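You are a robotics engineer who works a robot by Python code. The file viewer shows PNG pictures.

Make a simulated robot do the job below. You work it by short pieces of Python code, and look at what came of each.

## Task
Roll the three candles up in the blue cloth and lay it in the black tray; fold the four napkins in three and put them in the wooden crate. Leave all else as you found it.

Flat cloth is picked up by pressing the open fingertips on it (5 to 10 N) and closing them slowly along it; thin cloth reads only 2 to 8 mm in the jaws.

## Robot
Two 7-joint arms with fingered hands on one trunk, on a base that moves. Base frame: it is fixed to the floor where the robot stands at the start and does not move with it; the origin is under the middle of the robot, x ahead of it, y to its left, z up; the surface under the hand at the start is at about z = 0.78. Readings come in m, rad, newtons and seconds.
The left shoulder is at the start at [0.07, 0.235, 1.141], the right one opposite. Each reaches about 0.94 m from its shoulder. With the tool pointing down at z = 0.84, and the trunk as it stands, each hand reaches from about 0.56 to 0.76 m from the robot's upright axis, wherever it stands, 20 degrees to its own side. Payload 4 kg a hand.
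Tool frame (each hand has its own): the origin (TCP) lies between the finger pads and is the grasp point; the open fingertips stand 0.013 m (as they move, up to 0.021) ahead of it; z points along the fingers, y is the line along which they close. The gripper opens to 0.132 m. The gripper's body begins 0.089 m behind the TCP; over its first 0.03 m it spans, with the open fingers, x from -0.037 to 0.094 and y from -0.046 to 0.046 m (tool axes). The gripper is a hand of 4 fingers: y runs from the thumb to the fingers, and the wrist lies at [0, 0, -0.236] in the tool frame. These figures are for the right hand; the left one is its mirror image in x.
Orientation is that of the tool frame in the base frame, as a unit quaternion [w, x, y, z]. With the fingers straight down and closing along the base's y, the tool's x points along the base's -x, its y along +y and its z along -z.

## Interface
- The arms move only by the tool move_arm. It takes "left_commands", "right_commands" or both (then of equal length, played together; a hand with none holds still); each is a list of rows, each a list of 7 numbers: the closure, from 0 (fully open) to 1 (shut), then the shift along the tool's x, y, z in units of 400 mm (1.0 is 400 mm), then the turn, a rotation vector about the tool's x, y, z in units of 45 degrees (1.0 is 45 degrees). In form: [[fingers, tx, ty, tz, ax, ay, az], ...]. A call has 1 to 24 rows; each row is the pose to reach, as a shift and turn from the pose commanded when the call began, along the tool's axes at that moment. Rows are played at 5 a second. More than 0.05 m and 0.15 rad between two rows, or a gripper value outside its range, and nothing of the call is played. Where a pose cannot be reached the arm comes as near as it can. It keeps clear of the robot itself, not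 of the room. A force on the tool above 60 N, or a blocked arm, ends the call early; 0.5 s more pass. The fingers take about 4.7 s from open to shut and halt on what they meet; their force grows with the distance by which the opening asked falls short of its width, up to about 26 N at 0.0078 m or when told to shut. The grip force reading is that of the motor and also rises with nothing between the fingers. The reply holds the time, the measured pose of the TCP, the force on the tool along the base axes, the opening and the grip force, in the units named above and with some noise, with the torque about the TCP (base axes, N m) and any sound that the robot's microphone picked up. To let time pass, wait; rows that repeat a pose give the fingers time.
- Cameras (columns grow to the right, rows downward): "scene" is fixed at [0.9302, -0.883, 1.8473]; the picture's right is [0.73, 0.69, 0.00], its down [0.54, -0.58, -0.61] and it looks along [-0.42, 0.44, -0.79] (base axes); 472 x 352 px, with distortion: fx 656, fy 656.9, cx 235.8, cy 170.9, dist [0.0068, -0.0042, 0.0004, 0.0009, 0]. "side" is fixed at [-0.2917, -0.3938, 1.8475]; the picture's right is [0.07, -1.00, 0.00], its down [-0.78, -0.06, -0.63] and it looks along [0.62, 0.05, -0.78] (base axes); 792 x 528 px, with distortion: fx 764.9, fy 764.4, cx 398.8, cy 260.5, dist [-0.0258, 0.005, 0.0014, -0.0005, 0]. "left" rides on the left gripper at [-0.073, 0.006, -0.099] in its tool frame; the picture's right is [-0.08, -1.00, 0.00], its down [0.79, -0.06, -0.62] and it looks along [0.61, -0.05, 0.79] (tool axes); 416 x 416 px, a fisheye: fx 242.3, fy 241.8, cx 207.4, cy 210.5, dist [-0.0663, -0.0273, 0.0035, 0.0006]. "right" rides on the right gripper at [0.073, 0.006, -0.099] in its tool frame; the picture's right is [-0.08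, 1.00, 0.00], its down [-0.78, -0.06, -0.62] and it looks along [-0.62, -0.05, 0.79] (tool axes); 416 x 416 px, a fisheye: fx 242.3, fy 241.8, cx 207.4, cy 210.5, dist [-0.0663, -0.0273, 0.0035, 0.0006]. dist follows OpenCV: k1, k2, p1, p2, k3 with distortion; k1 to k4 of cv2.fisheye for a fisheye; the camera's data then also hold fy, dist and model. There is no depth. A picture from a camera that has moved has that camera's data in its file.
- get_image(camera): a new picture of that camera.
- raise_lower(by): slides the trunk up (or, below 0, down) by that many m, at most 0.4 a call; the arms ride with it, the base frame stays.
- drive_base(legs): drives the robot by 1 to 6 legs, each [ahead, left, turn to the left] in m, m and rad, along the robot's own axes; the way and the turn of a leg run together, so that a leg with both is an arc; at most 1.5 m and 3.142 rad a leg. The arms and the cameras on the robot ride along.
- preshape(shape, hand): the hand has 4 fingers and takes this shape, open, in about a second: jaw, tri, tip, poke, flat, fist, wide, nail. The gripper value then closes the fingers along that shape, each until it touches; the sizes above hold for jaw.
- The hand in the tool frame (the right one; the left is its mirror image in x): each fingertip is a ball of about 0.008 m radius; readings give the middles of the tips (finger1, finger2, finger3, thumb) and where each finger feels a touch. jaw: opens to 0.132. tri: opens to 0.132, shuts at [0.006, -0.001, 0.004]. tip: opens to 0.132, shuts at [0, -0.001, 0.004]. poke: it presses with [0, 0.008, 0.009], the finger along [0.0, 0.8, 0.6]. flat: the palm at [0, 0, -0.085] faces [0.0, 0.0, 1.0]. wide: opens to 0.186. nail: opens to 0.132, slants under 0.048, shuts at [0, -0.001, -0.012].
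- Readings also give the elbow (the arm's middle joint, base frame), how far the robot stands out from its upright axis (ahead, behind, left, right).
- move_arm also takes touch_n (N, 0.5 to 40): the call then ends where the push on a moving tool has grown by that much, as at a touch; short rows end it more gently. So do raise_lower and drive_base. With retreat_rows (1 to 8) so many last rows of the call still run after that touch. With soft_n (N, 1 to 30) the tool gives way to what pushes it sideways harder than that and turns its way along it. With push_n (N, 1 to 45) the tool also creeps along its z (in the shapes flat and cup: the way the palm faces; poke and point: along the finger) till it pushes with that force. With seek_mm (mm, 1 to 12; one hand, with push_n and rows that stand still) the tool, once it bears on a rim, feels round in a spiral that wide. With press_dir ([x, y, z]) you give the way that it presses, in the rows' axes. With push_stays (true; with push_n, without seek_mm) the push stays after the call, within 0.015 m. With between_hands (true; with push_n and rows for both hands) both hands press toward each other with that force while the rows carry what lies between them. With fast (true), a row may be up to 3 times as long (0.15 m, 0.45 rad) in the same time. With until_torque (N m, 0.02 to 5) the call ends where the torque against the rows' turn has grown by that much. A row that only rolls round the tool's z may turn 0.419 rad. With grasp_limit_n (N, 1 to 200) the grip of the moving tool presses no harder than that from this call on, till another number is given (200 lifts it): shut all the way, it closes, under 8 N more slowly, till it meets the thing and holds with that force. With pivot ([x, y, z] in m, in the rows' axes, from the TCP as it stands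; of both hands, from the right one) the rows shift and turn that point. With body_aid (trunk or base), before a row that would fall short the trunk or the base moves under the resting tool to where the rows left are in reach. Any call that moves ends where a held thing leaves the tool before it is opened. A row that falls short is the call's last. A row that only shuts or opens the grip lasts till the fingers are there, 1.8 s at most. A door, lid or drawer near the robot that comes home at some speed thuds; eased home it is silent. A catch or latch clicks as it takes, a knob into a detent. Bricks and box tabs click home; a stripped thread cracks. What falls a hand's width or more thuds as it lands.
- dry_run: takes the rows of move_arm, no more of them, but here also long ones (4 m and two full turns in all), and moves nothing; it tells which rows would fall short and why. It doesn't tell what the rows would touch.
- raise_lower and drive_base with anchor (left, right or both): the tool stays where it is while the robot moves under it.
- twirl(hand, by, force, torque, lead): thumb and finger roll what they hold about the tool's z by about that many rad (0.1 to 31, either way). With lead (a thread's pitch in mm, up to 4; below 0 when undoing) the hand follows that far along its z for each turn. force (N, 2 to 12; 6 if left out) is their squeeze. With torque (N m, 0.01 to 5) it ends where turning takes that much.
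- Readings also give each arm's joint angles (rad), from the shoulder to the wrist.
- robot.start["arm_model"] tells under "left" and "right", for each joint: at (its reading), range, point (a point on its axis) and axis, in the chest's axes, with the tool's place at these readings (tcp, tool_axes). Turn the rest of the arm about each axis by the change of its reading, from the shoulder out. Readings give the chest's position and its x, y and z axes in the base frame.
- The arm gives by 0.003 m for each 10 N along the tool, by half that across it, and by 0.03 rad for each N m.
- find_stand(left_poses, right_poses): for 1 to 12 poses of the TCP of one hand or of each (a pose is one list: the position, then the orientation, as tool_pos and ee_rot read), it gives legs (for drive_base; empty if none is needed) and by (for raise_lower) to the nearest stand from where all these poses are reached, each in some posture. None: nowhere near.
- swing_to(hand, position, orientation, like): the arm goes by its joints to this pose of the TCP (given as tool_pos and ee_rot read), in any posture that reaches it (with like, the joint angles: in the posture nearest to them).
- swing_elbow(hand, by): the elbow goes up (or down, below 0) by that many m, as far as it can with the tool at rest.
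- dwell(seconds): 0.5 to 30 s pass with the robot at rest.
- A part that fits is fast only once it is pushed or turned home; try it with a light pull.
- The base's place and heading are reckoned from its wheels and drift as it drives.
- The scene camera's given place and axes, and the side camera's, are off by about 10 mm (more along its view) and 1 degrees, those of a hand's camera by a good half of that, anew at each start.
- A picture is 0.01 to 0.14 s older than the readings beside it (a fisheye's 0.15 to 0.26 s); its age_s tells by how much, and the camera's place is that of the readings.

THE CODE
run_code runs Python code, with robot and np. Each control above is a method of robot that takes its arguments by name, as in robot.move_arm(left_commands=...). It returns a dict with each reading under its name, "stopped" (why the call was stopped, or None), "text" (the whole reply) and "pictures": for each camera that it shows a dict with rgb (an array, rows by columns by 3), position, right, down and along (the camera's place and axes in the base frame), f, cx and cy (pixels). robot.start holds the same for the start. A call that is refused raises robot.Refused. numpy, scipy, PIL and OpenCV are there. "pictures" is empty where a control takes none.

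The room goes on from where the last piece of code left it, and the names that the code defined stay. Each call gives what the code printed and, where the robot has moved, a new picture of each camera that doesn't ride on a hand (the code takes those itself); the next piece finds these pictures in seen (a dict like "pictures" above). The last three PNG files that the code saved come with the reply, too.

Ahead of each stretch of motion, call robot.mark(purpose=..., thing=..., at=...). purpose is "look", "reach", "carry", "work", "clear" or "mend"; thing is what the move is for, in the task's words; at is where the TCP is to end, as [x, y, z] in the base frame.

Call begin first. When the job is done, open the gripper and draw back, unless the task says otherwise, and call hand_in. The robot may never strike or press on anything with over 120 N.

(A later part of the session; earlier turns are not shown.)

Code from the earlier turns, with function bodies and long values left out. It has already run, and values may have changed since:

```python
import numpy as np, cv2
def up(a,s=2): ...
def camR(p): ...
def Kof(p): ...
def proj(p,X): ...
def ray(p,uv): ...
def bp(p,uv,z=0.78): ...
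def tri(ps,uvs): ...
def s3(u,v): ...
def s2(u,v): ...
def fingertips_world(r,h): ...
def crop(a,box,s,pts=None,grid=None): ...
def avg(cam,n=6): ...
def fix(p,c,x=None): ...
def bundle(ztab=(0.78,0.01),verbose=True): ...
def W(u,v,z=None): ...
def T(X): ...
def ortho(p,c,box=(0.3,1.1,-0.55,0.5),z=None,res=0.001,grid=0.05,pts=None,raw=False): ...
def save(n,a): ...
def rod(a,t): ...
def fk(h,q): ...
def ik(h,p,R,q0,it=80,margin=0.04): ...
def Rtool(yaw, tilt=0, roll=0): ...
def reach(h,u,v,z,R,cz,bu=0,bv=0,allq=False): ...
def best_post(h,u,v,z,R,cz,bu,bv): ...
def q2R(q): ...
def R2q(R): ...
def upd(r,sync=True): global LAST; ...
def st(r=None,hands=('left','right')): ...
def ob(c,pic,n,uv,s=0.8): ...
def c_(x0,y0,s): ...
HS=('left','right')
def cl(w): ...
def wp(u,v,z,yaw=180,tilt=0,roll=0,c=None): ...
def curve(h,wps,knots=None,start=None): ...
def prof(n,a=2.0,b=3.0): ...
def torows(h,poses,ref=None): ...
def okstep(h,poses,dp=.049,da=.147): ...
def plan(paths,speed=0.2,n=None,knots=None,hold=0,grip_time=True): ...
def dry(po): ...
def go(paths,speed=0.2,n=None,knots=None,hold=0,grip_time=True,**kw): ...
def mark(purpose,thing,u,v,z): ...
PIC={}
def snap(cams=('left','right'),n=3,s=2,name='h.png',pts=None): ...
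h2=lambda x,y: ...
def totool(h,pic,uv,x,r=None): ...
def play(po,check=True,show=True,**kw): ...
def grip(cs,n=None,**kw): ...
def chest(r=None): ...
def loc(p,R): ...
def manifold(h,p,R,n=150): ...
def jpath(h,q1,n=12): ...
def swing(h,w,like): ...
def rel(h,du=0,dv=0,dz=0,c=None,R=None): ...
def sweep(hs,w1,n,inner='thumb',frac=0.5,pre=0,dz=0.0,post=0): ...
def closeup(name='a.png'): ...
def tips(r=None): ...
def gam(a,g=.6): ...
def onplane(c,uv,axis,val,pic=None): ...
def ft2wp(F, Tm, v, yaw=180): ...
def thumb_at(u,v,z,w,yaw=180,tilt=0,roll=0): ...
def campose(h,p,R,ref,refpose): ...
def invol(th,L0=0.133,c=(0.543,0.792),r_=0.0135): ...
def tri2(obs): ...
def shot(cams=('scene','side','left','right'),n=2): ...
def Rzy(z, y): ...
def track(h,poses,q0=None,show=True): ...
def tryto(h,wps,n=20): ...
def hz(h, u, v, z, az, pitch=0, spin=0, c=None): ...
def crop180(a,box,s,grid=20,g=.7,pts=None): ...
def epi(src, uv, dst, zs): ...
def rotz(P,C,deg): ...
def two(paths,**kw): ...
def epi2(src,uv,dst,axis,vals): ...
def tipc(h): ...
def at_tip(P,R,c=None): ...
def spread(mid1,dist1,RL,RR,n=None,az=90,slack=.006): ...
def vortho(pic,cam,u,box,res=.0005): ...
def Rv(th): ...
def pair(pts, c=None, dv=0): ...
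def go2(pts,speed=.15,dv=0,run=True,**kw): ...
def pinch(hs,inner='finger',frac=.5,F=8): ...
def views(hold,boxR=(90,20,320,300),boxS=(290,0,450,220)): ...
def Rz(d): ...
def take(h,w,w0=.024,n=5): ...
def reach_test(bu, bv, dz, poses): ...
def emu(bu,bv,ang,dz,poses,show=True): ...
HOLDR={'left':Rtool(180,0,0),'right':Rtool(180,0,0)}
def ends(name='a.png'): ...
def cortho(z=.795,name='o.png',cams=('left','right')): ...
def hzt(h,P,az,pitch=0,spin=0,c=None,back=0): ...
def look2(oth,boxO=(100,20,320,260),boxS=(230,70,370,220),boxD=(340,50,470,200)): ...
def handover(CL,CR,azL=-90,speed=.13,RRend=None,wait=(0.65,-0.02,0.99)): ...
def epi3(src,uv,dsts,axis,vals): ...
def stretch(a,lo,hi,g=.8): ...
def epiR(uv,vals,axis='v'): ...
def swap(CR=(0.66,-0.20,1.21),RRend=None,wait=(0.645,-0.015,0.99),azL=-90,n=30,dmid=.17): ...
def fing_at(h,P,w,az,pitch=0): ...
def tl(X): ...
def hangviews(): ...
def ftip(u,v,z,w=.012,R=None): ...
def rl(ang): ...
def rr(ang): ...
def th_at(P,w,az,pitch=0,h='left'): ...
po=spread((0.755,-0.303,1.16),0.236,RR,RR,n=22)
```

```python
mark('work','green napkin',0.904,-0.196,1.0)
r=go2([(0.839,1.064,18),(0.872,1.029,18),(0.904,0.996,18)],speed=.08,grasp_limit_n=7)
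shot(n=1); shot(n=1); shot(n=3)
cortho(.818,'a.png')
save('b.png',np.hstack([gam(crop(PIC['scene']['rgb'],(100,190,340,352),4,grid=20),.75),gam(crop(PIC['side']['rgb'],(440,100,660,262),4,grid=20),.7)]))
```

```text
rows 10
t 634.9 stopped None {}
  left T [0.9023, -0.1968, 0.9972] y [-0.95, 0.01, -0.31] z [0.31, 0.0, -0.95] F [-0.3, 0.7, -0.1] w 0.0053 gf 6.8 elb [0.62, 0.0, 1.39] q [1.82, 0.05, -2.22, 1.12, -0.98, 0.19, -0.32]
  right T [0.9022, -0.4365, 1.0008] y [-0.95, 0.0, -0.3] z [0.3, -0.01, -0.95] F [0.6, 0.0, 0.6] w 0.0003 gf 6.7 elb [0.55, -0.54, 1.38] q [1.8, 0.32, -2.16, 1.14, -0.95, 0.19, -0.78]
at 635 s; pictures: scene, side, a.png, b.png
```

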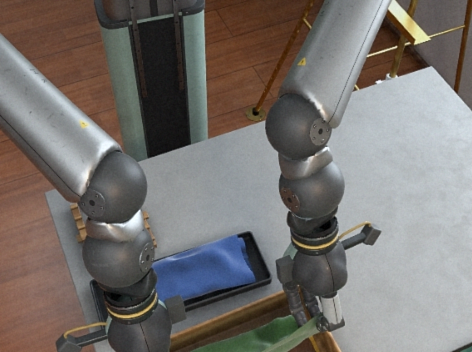

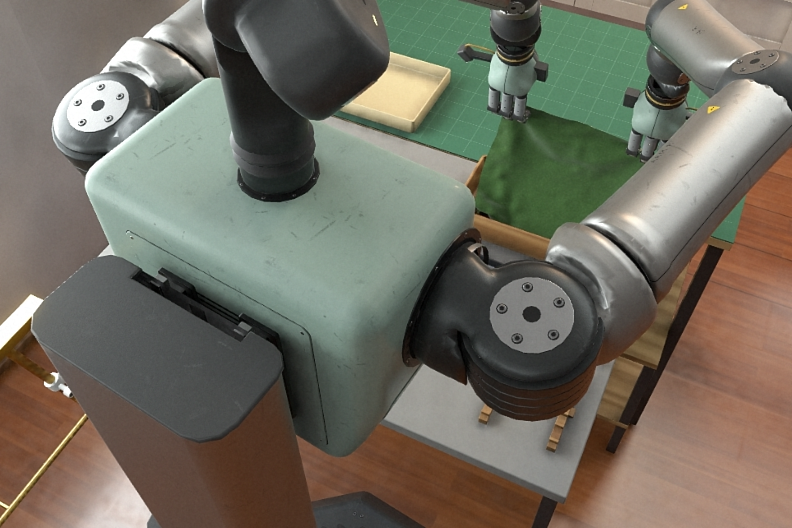

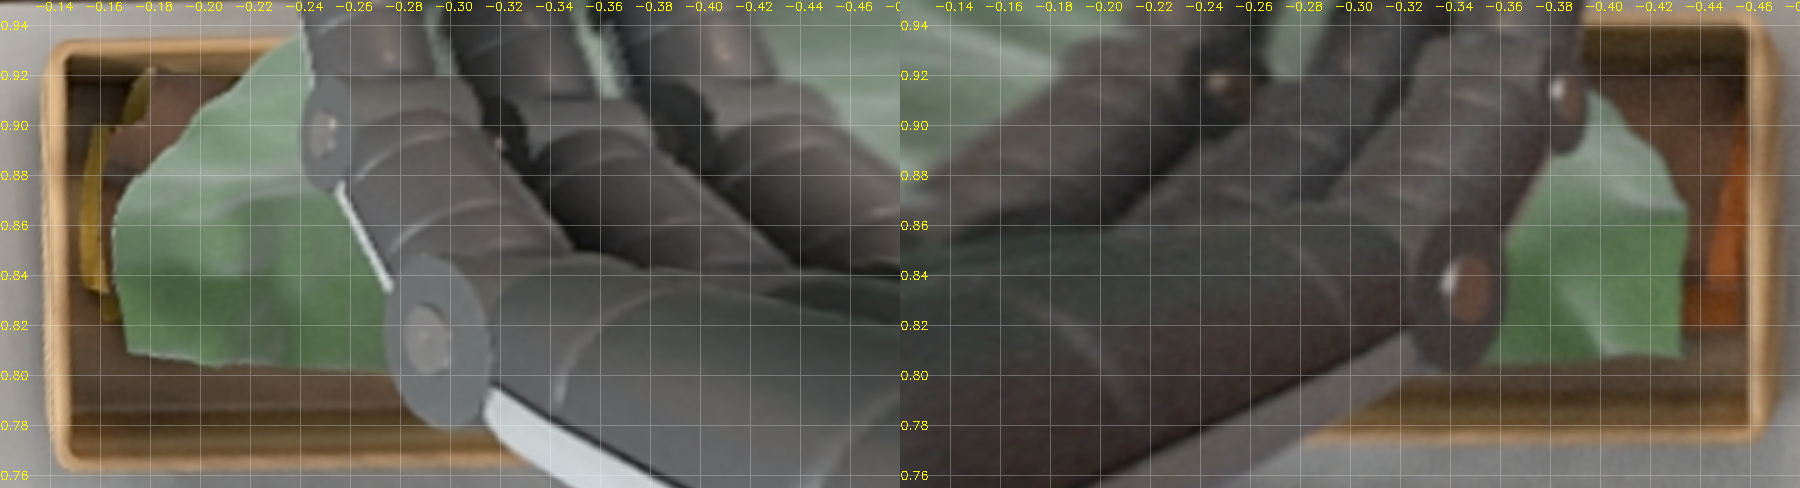

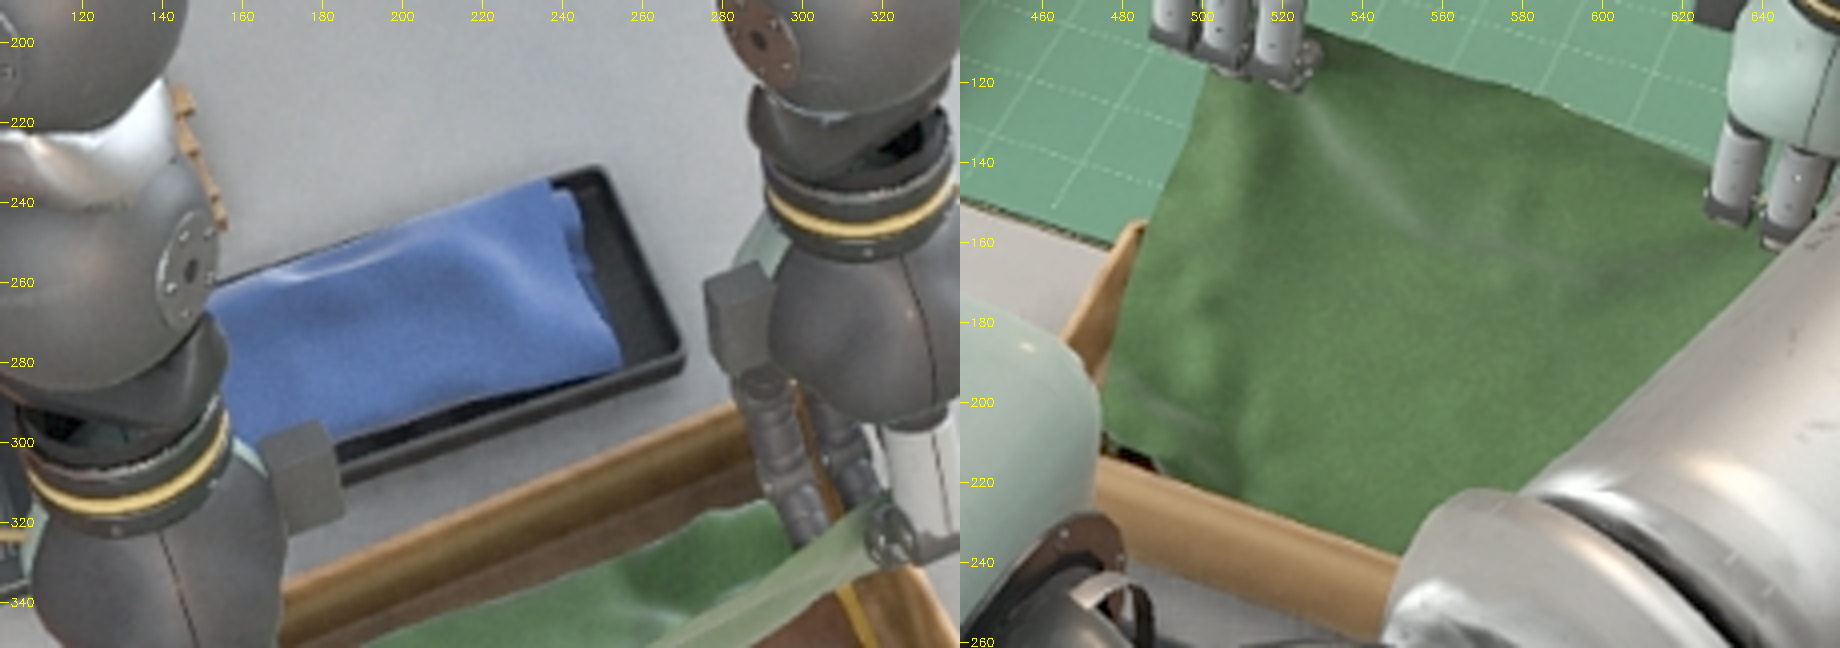

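```python
mark('work','green napkin',0.80,-0.196,0.90)
r=go2([(0.898,0.980,18),(0.852,0.939,18),(0.798,0.893,18)],speed=.07,grasp_limit_n=7)
shot(n=1); shot(n=1); shot(n=3)
cortho(.822,'a.png')
save('b.png',np.hstack([gam(crop(PIC['left']['rgb'],(100,50,320,230),4,grid=10),.8),gam(crop(PIC['right']['rgb'],(100,50,320,230),4,grid=10),.6)]))
```

```text
rows 13
t 638.2 stopped None {}
  left T [0.7962, -0.1954, 0.8948] y [-0.95, 0.0, -0.31] z [0.31, 0.0, -0.95] F [-0.3, 0.1, -0.1] w 0.0053 gf 7.5 elb [0.63, 0.04, 1.34] q [1.67, 0.15, -2.16, 1.48, -0.97, -0.17, -0.12]
  right T [0.795, -0.4372, 0.8974] y [-0.95, -0.01, -0.3] z [0.3, -0.01, -0.95] F [1.0, -0.3, 0.5] w 0.0003 gf 7.5 elb [0.52, -0.61, 1.34] q [1.67, 0.53, -2.14, 1.56, -0.87, -0.17, -0.67]
at 638 s; pictures: scene, side, a.png, b.png
```

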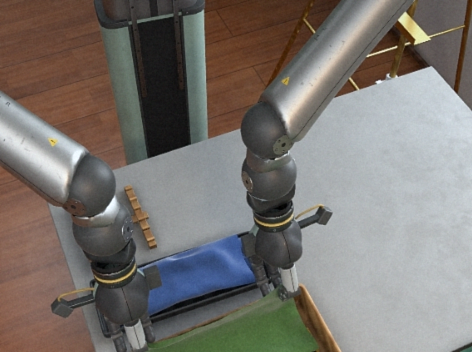

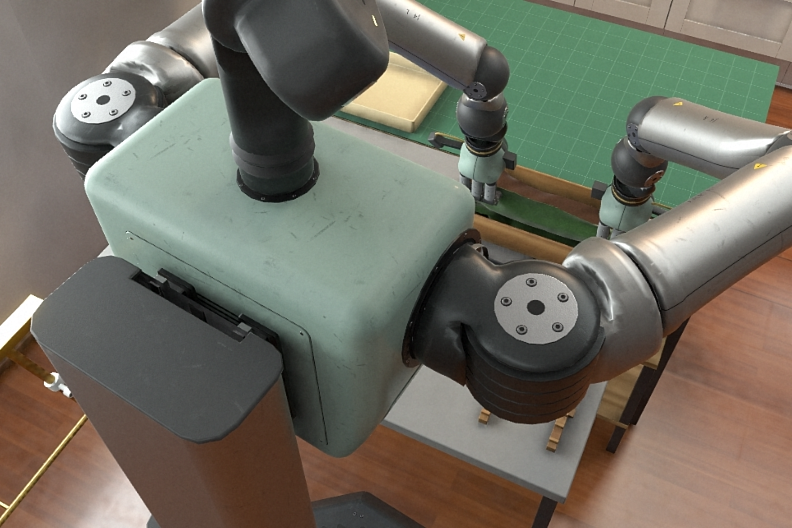

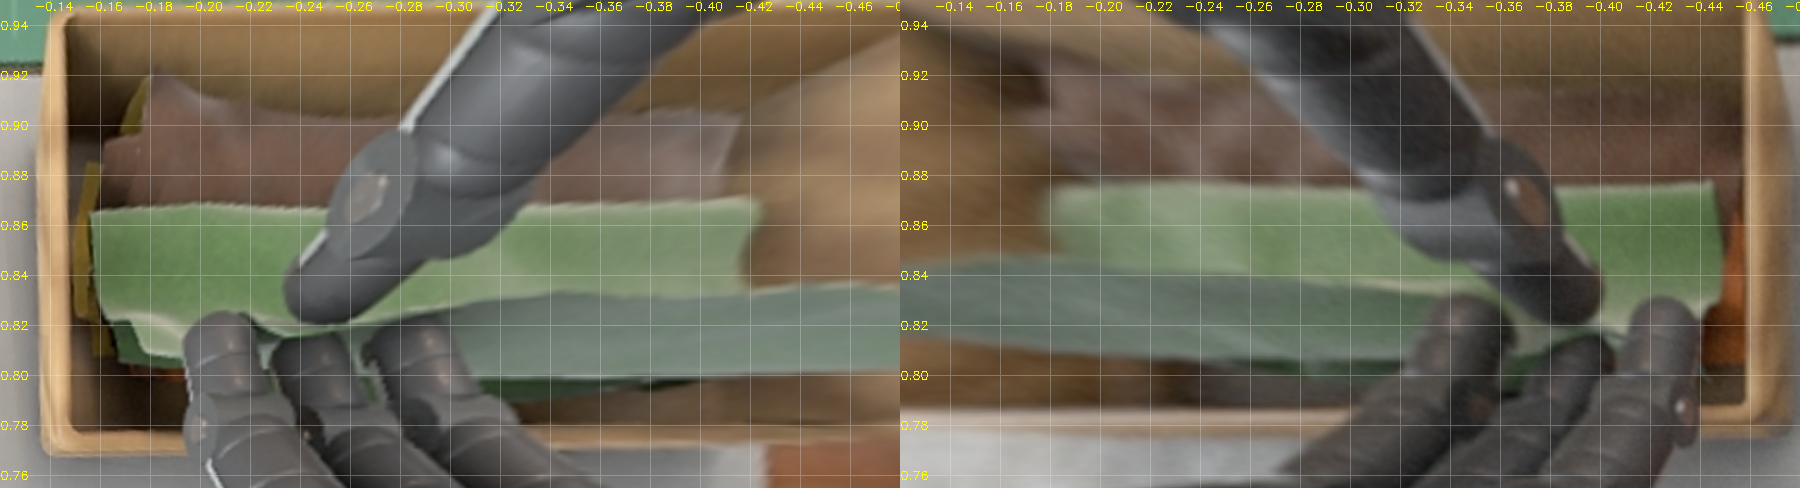

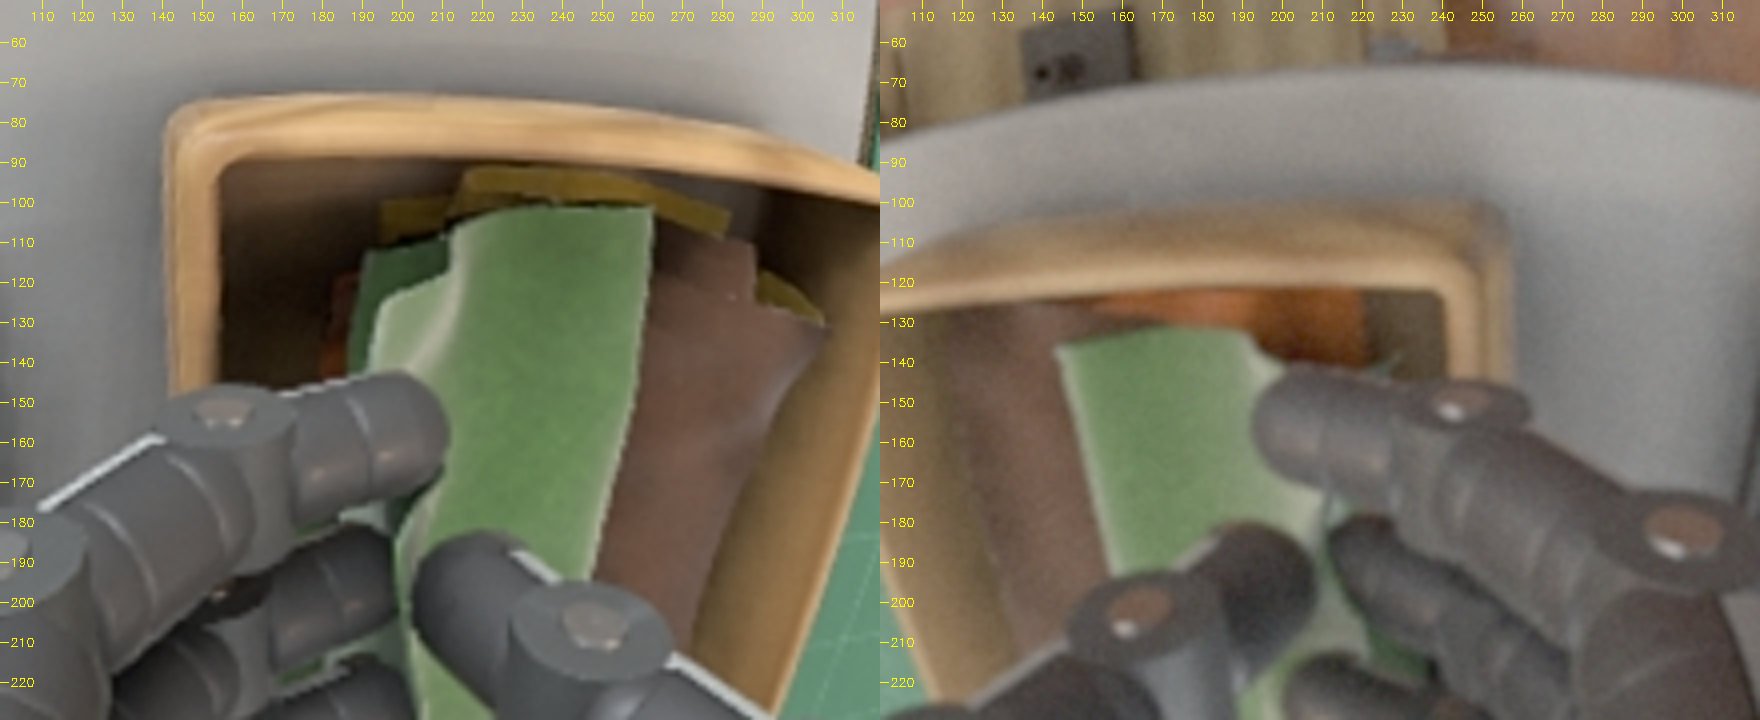

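```python
shot(n=8); G10=dict(PIC)
save('a.png',np.hstack([gam(crop(PIC['side']['rgb'],(460,150,640,270),6,grid=10),.55),gam(crop(PIC['scene']['rgb'],(230,262,350,352),8,grid=10)[:720],.7)]))
save('b.png',np.hstack([gam(crop(PIC['left']['rgb'],(170,85,290,185),8,grid=10),.6),gam(crop(PIC['right']['rgb'],(125,110,245,210),8,grid=10),.5)]))
for c,a in (('left',(263,101.5)),('left',(212,109)),('left',(191,113)),('left',(195,124)),('right',(143.5,137)),('right',(193,135)),('right',(227,140))):
    print(c,a); epi2(c,a,('scene','side'),'z',(0.80,0.815,0.83,0.845))
```

```text
left (263, 101.5)
   [0.879, -0.16, 0.8] d 0.304 {'scene': [317.0, 353.0], 'side': [483.0, 190.0]}
   [0.87, -0.157, 0.815] d 0.300 {'scene': [317.0, 344.0], 'side': [480.0, 187.0]}
   [0.861, -0.154, 0.83] d 0.297 {'scene': [318.0, 335.0], 'side': [478.0, 184.0]}
   [0.851, -0.151, 0.845] d 0.295 {'scene': [318.0, 325.0], 'side': [475.0, 181.0]}
left (212, 109)
   [0.83, -0.17, 0.8] d 0.285 {'scene': [299.0, 330.0], 'side': [478.0, 208.0]}
   [0.824, -0.167, 0.815] d 0.283 {'scene': [300.0, 322.0], 'side': [475.0, 204.0]}
   [0.819, -0.163, 0.83] d 0.283 {'scene': [301.0, 315.0], 'side': [473.0, 200.0]}
   [0.813, -0.159, 0.845] d 0.283 {'scene': [303.0, 307.0], 'side': [471.0, 195.0]}
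left (191, 113)
   [0.811, -0.174, 0.8] d 0.280 {'scene': [292.0, 321.0], 'side': [476.0, 215.0]}
   [0.807, -0.17, 0.815] d 0.279 {'scene': [294.0, 314.0], 'side': [474.0, 211.0]}
   [0.803, -0.166, 0.83] d 0.279 {'scene': [296.0, 307.0], 'side': [471.0, 206.0]}
   [0.799, -0.161, 0.845] d 0.280 {'scene': [298.0, 301.0], 'side': [469.0, 201.0]}
left (195, 124)
   [0.815, -0.184, 0.8] d 0.271 {'scene': [287.0, 325.0], 'side': [482.0, 216.0]}
   [0.811, -0.179, 0.815] d 0.270 {'scene': [290.0, 318.0], 'side': [479.0, 211.0]}
   [0.807, -0.174, 0.83] d 0.270 {'scene': [292.0, 311.0], 'side': [476.0, 206.0]}
   [0.802, -0.169, 0.845] d 0.272 {'scene': [294.0, 304.0], 'side': [474.0, 201.0]}
right (143.5, 137)
   [0.893, -0.436, 0.8] d 0.137 {'scene': [162.0, 429.0], 'side': [624.0, 233.0]}
   [0.882, -0.442, 0.815] d 0.120 {'scene': [156.0, 421.0], 'side': [628.0, 233.0]}
   [0.872, -0.447, 0.83] d 0.102 {'scene': [149.0, 413.0], 'side': [631.0, 232.0]}
   [0.862, -0.453, 0.845] d 0.086 {'scene': [143.0, 405.0], 'side': [635.0, 232.0]}
right (193, 135)
   [0.838, -0.437, 0.8] d 0.106 {'scene': [150.0, 396.0], 'side': [617.0, 254.0]}
   [0.831, -0.443, 0.815] d 0.090 {'scene': [144.0, 390.0], 'side': [620.0, 252.0]}
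   [0.825, -0.449, 0.83] d 0.075 {'scene': [139.0, 385.0], 'side': [624.0, 250.0]}
   [0.819, -0.454, 0.845] d 0.060 {'scene': [133.0, 379.0], 'side': [629.0, 248.0]}
right (227, 140)
   [0.805, -0.434, 0.8] d 0.098 {'scene': [146.0, 376.0], 'side': [609.0, 266.0]}
   [0.802, -0.439, 0.815] d 0.083 {'scene': [141.0, 372.0], 'side': [614.0, 263.0]}
   [0.798, -0.445, 0.83] d 0.068 {'scene': [135.0, 368.0], 'side': [618.0, 260.0]}
   [0.794, -0.451, 0.845] d 0.055 {'scene': [130.0, 364.0], 'side': [623.0, 258.0]}
at 638 s; pictures: b.png
```

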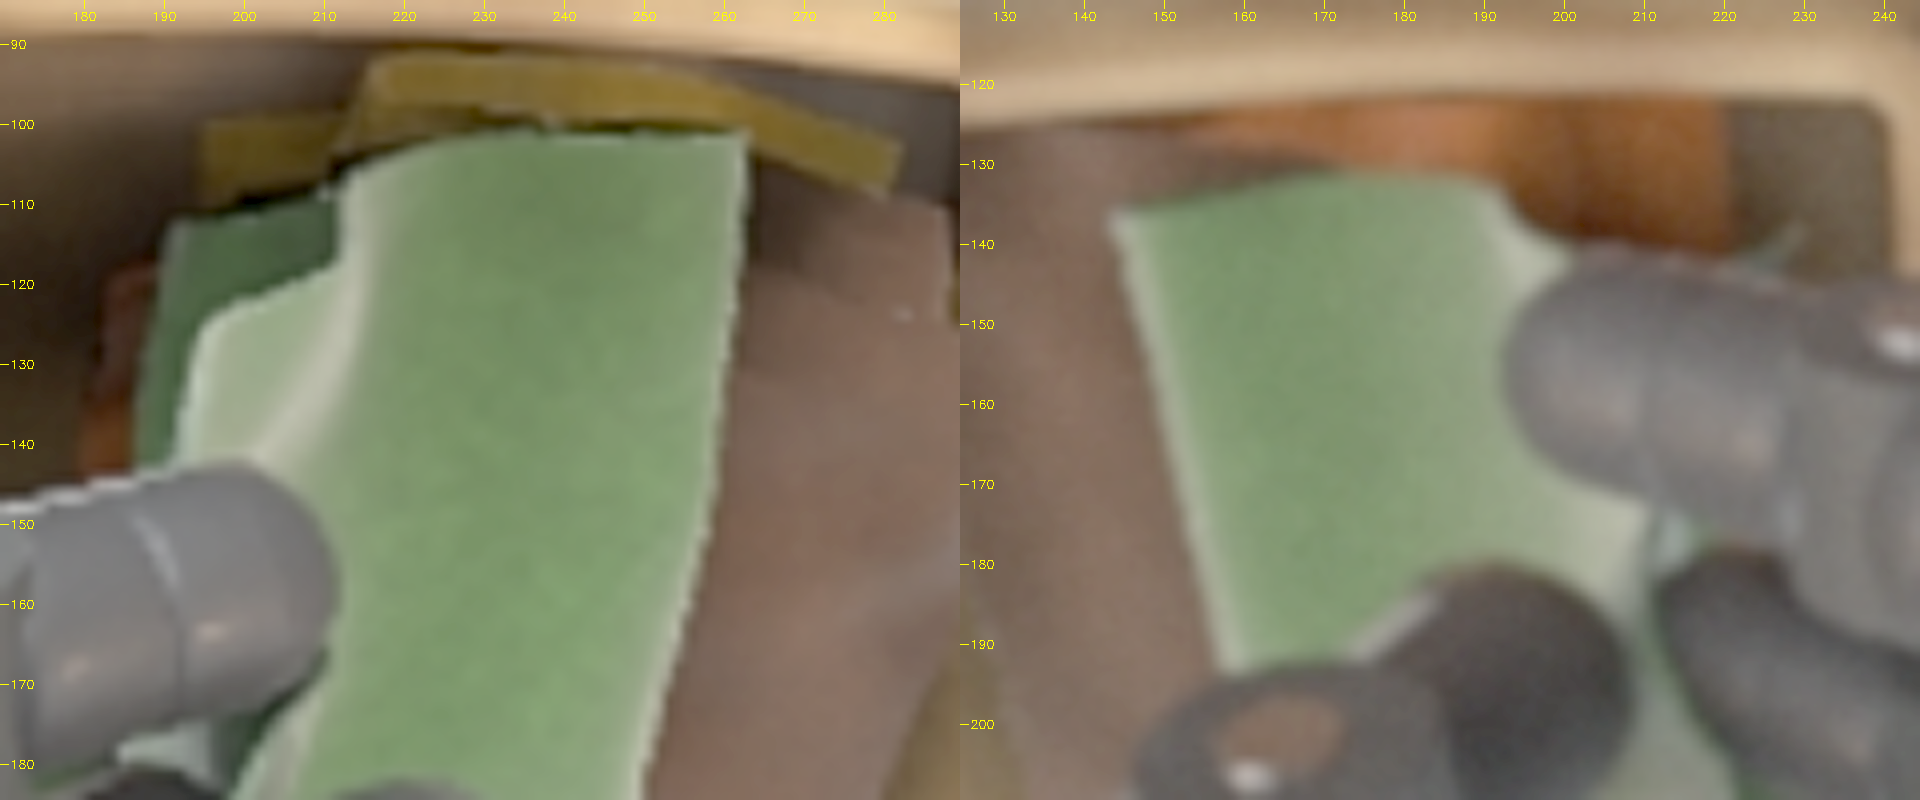

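```python
save('a.png',gam(crop(PIC['side']['rgb'],(460,150,640,270),8,grid=10),.55))
save('b.png',gam(crop(PIC['scene']['rgb'],(130,262,350,352),8,grid=10),.7))
```

```text
at 638 s; pictures: a.png, b.png
```

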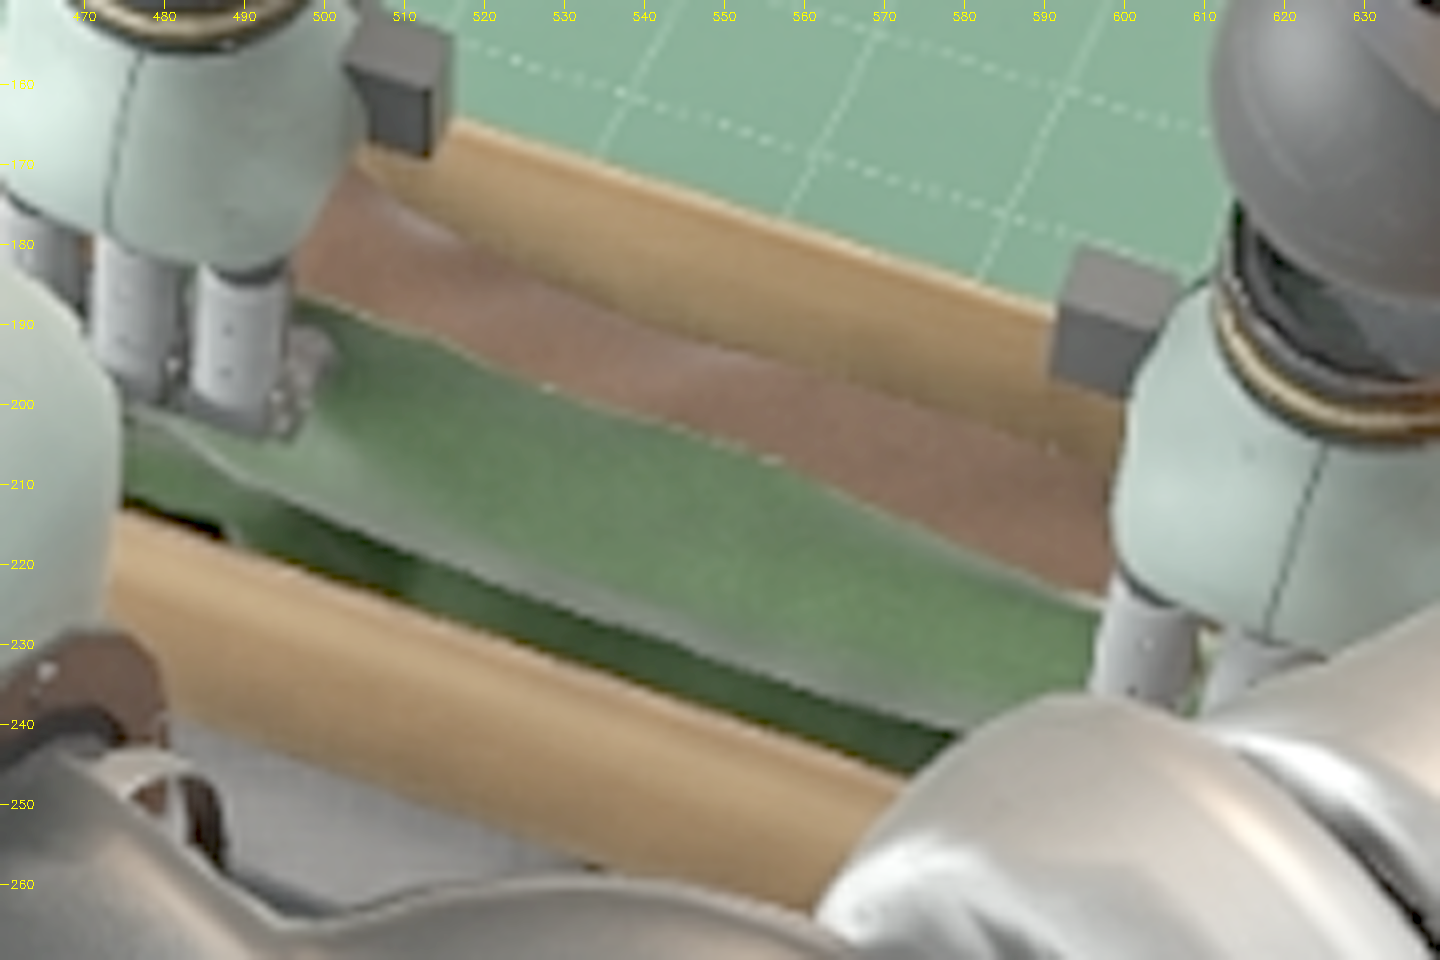

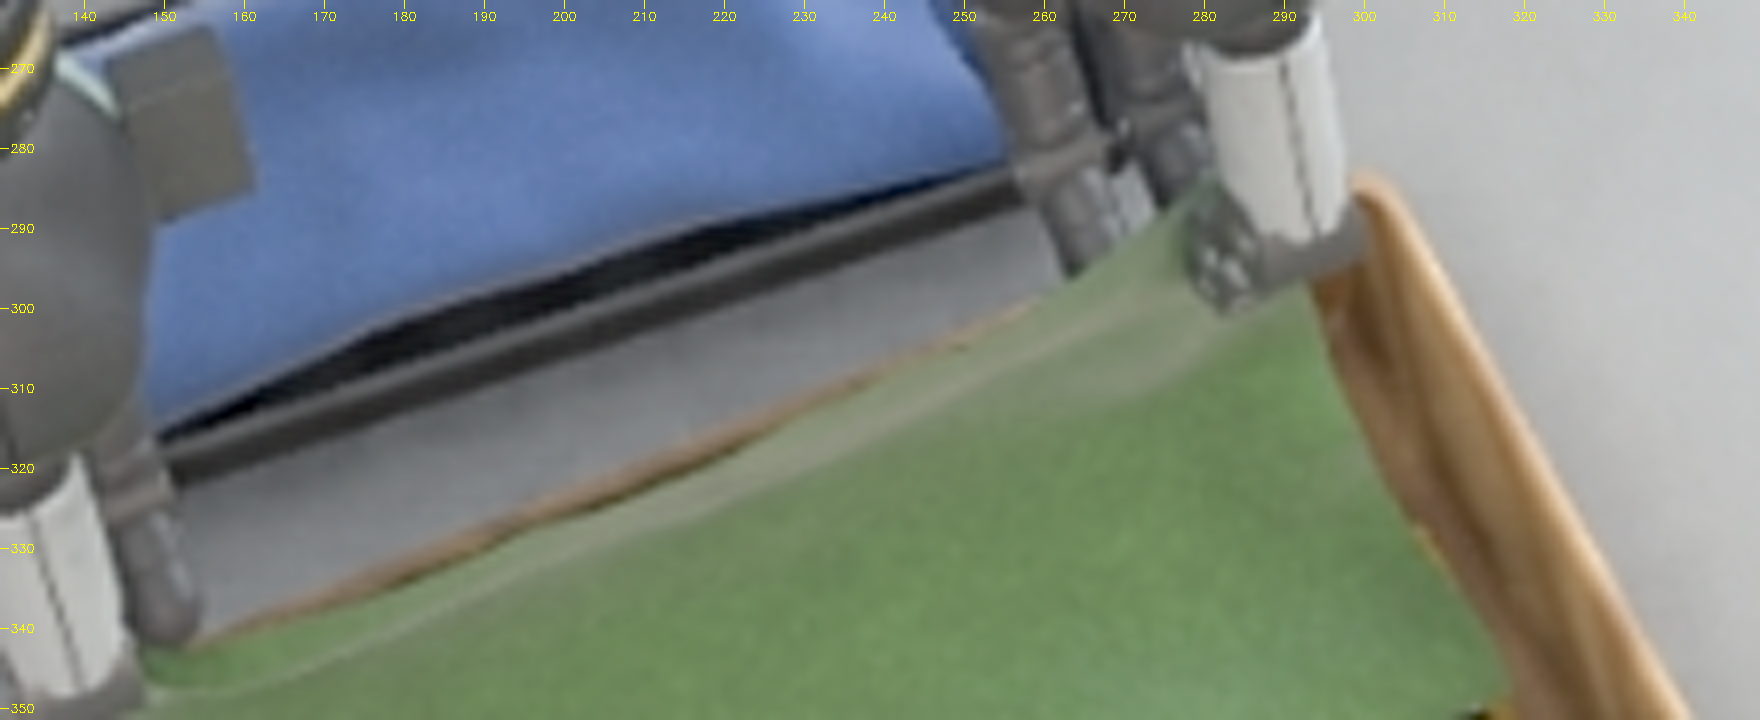

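```python
mark('mend','green napkin',0.897,-0.196,1.035)
r=go2([(0.85,0.935,18),(0.885,0.985,18),(0.899,1.03,18)],speed=.09,grasp_limit_n=7)
shot(n=1); shot(n=1); shot(n=4); G11=dict(PIC)
cortho(.812,'a.png')
save('b.png',np.hstack([gam(crop(PIC['left']['rgb'],(70,60,210,170),7,grid=10),.7),gam(crop(PIC['right']['rgb'],(210,70,350,180),7,grid=10),.55)]))
save('c.png',np.hstack([gam(crop(PIC['scene']['rgb'],(170,252,340,352),5,grid=20),.75),gam(crop(PIC['side']['rgb'],(460,150,630,250),5,grid=20),.6)]))
```

```text
rows 12
t 641.3 stopped None {}
  left T [0.8979, -0.1961, 1.031] y [-0.95, 0.0, -0.31] z [0.31, 0.0, -0.95] F [0.1, 0.3, -0.3] w 0.0053 gf 6.8 elb [0.62, 0.01, 1.4] q [1.84, 0.09, -2.1, 1.14, -1.1, 0.16, -0.37]
  right T [0.8975, -0.436, 1.0342] y [-0.95, -0.01, -0.3] z [0.3, -0.01, -0.95] F [1.0, -0.3, 0.5] w 0.0003 gf 7.5 elb [0.54, -0.55, 1.39] q [1.83, 0.36, -2.06, 1.16, -1.05, 0.16, -0.82]
at 642 s; pictures: scene, side, a.png, b.png, c.png
```

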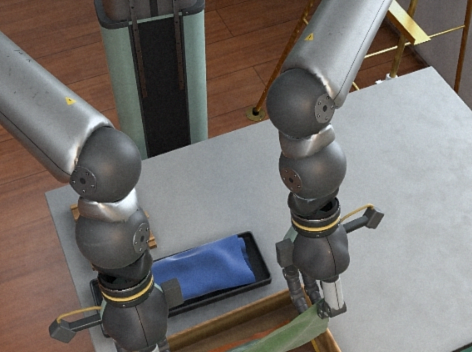

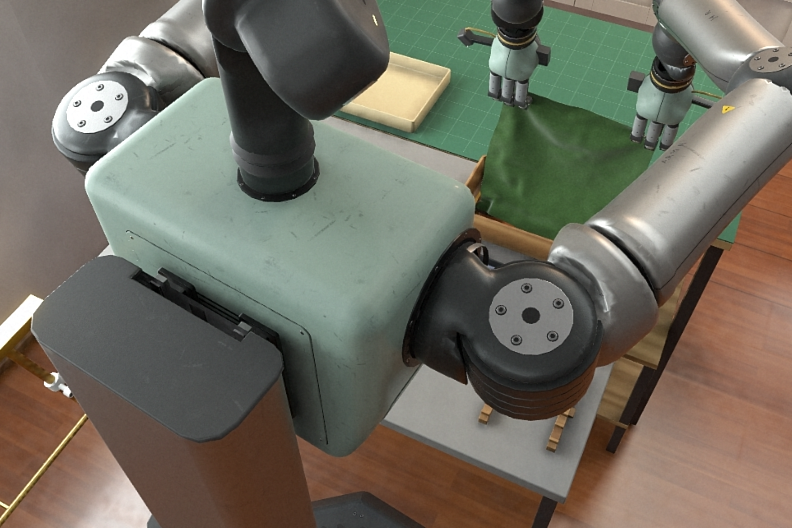

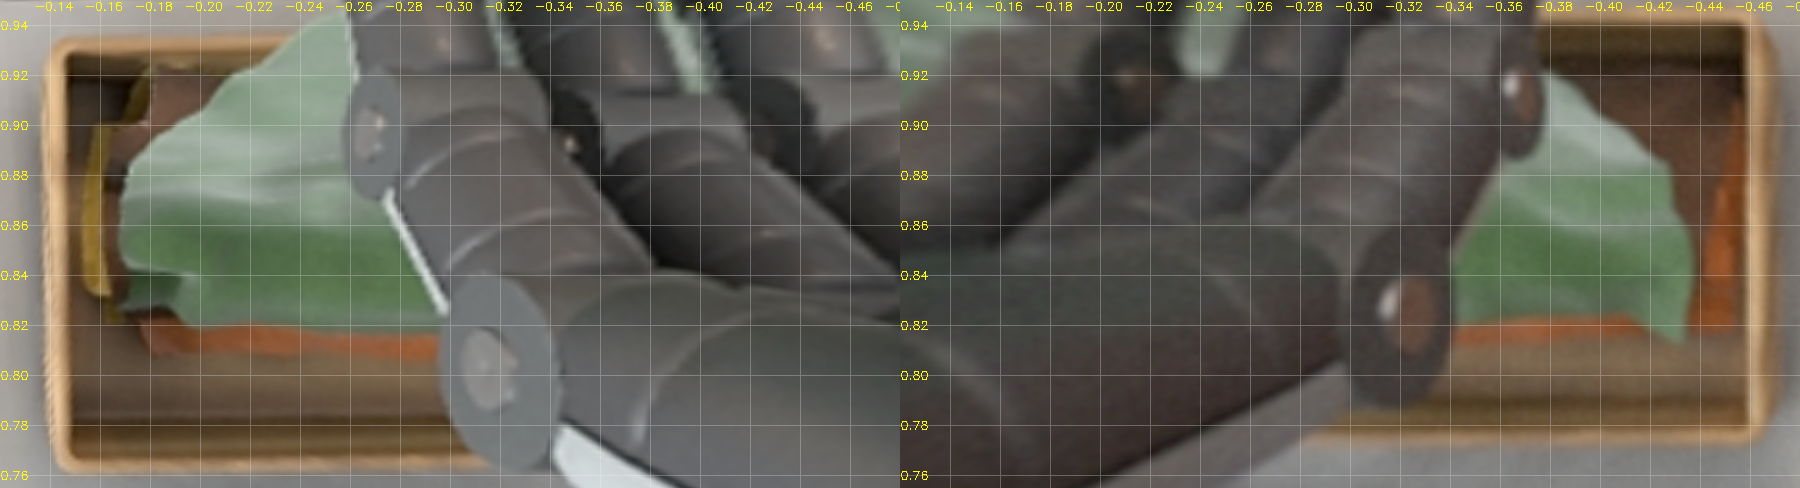

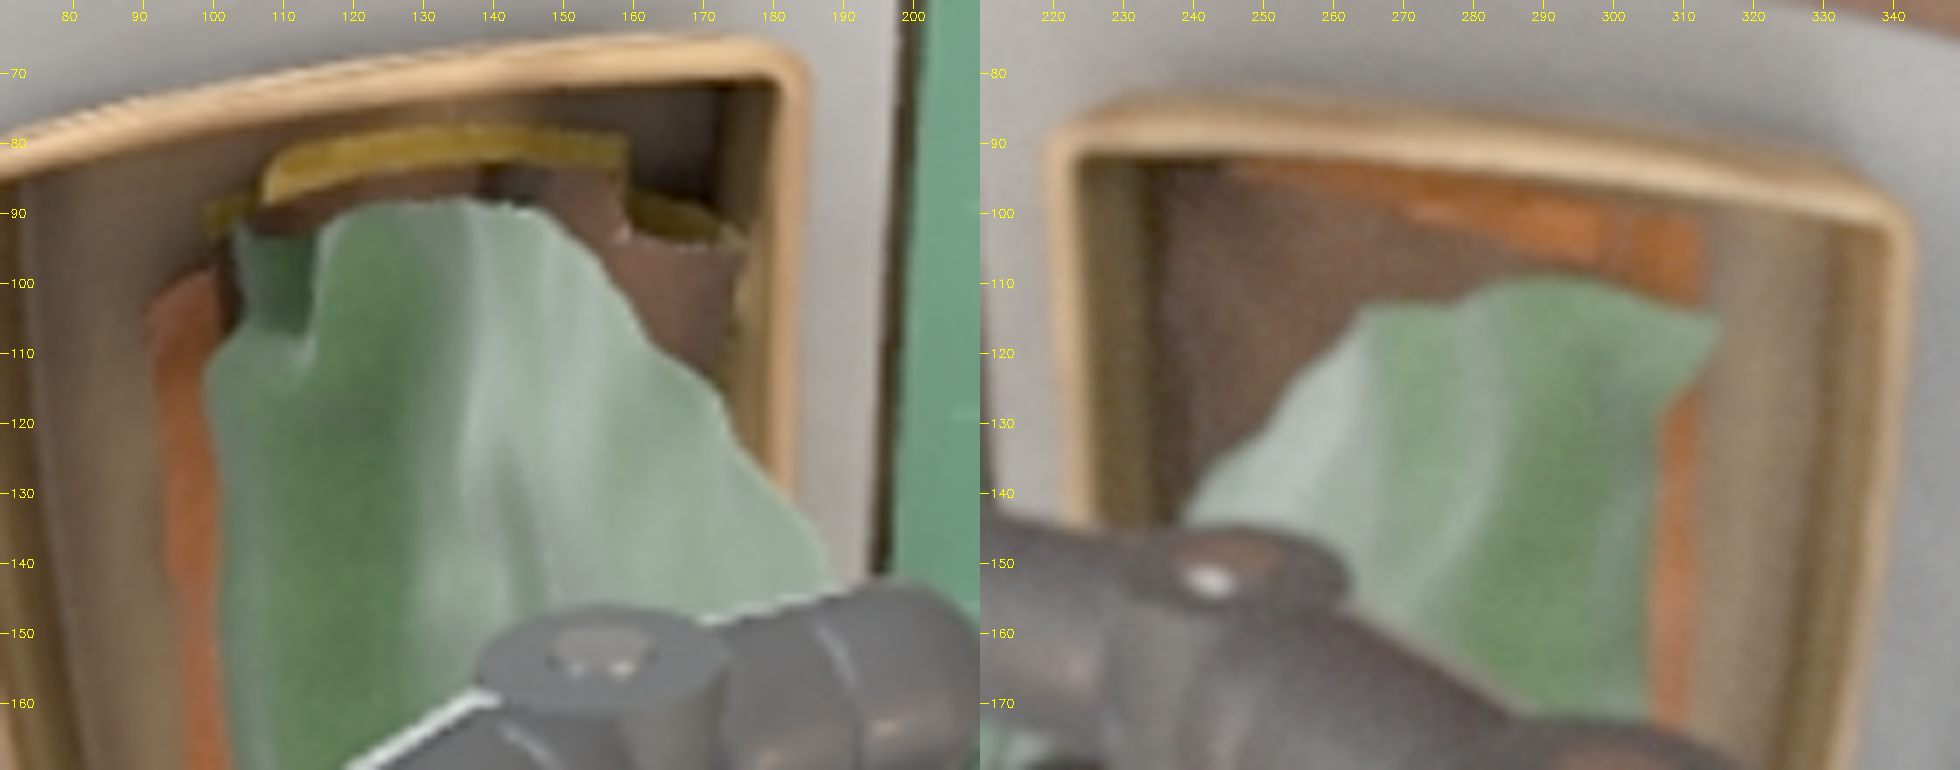

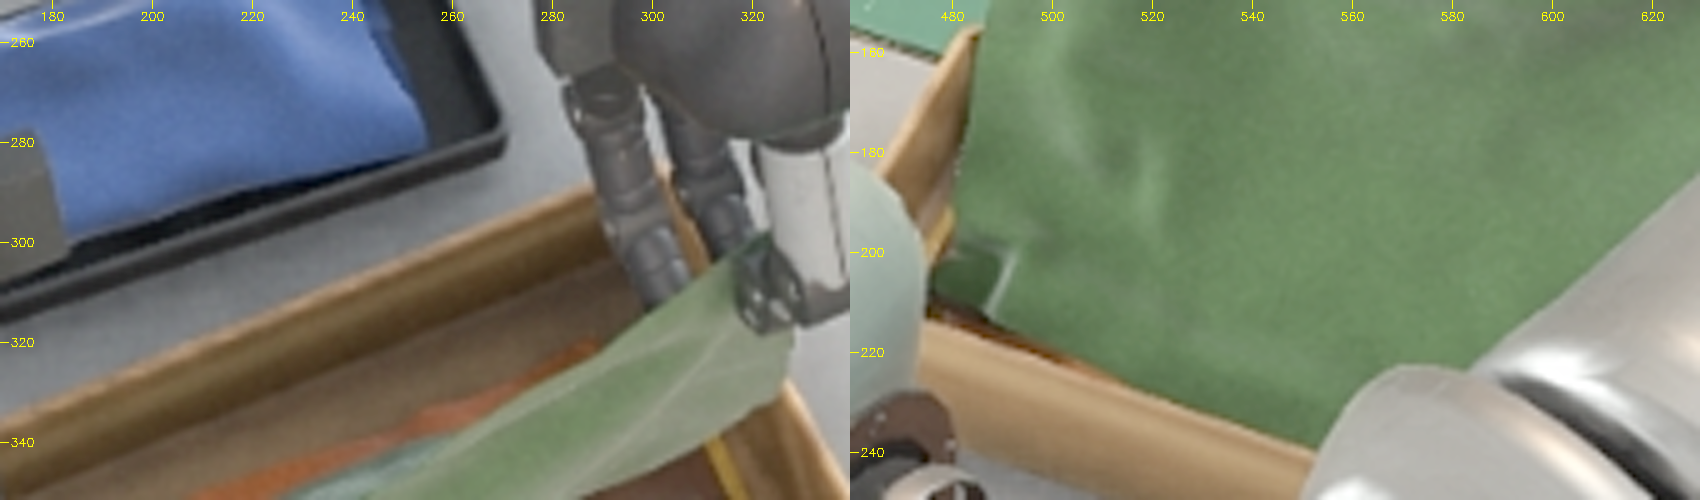

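```python
mark('work','green napkin',0.815,-0.196,0.89)
r=go2([(0.914,0.999,18),(0.917,0.975,18),(0.872,0.932,18),(0.815,0.885,18)],speed=.07,grasp_limit_n=7)
shot(n=1); shot(n=1); shot(n=4); G12=dict(PIC)
cortho(.818,'a.png')
save('b.png',np.hstack([gam(crop(PIC['left']['rgb'],(100,50,320,230),4,grid=10),.8),gam(crop(PIC['right']['rgb'],(100,50,320,230),4,grid=10),.6)]))
save('c.png',gam(crop(PIC['side']['rgb'],(460,150,640,270),7,grid=10),.55))
```

```text
rows 16
t 645.8 stopped None {}
  left T [0.8127, -0.1955, 0.8863] y [-0.95, 0.0, -0.31] z [0.31, 0.0, -0.95] F [-0.3, 0.3, -0.4] w 0.0053 gf 7.3 elb [0.63, 0.03, 1.34] q [1.65, 0.13, -2.17, 1.4, -0.95, -0.14, -0.17]
  right T [0.8119, -0.4371, 0.8897] y [-0.95, -0.01, -0.3] z [0.3, -0.01, -0.95] F [0.6, 0.0, 0.6] w 0.0003 gf 6.5 elb [0.53, -0.6, 1.33] q [1.63, 0.5, -2.11, 1.47, -0.87, -0.14, -0.71]
at 646 s; pictures: scene, side, a.png, b.png, c.png
```

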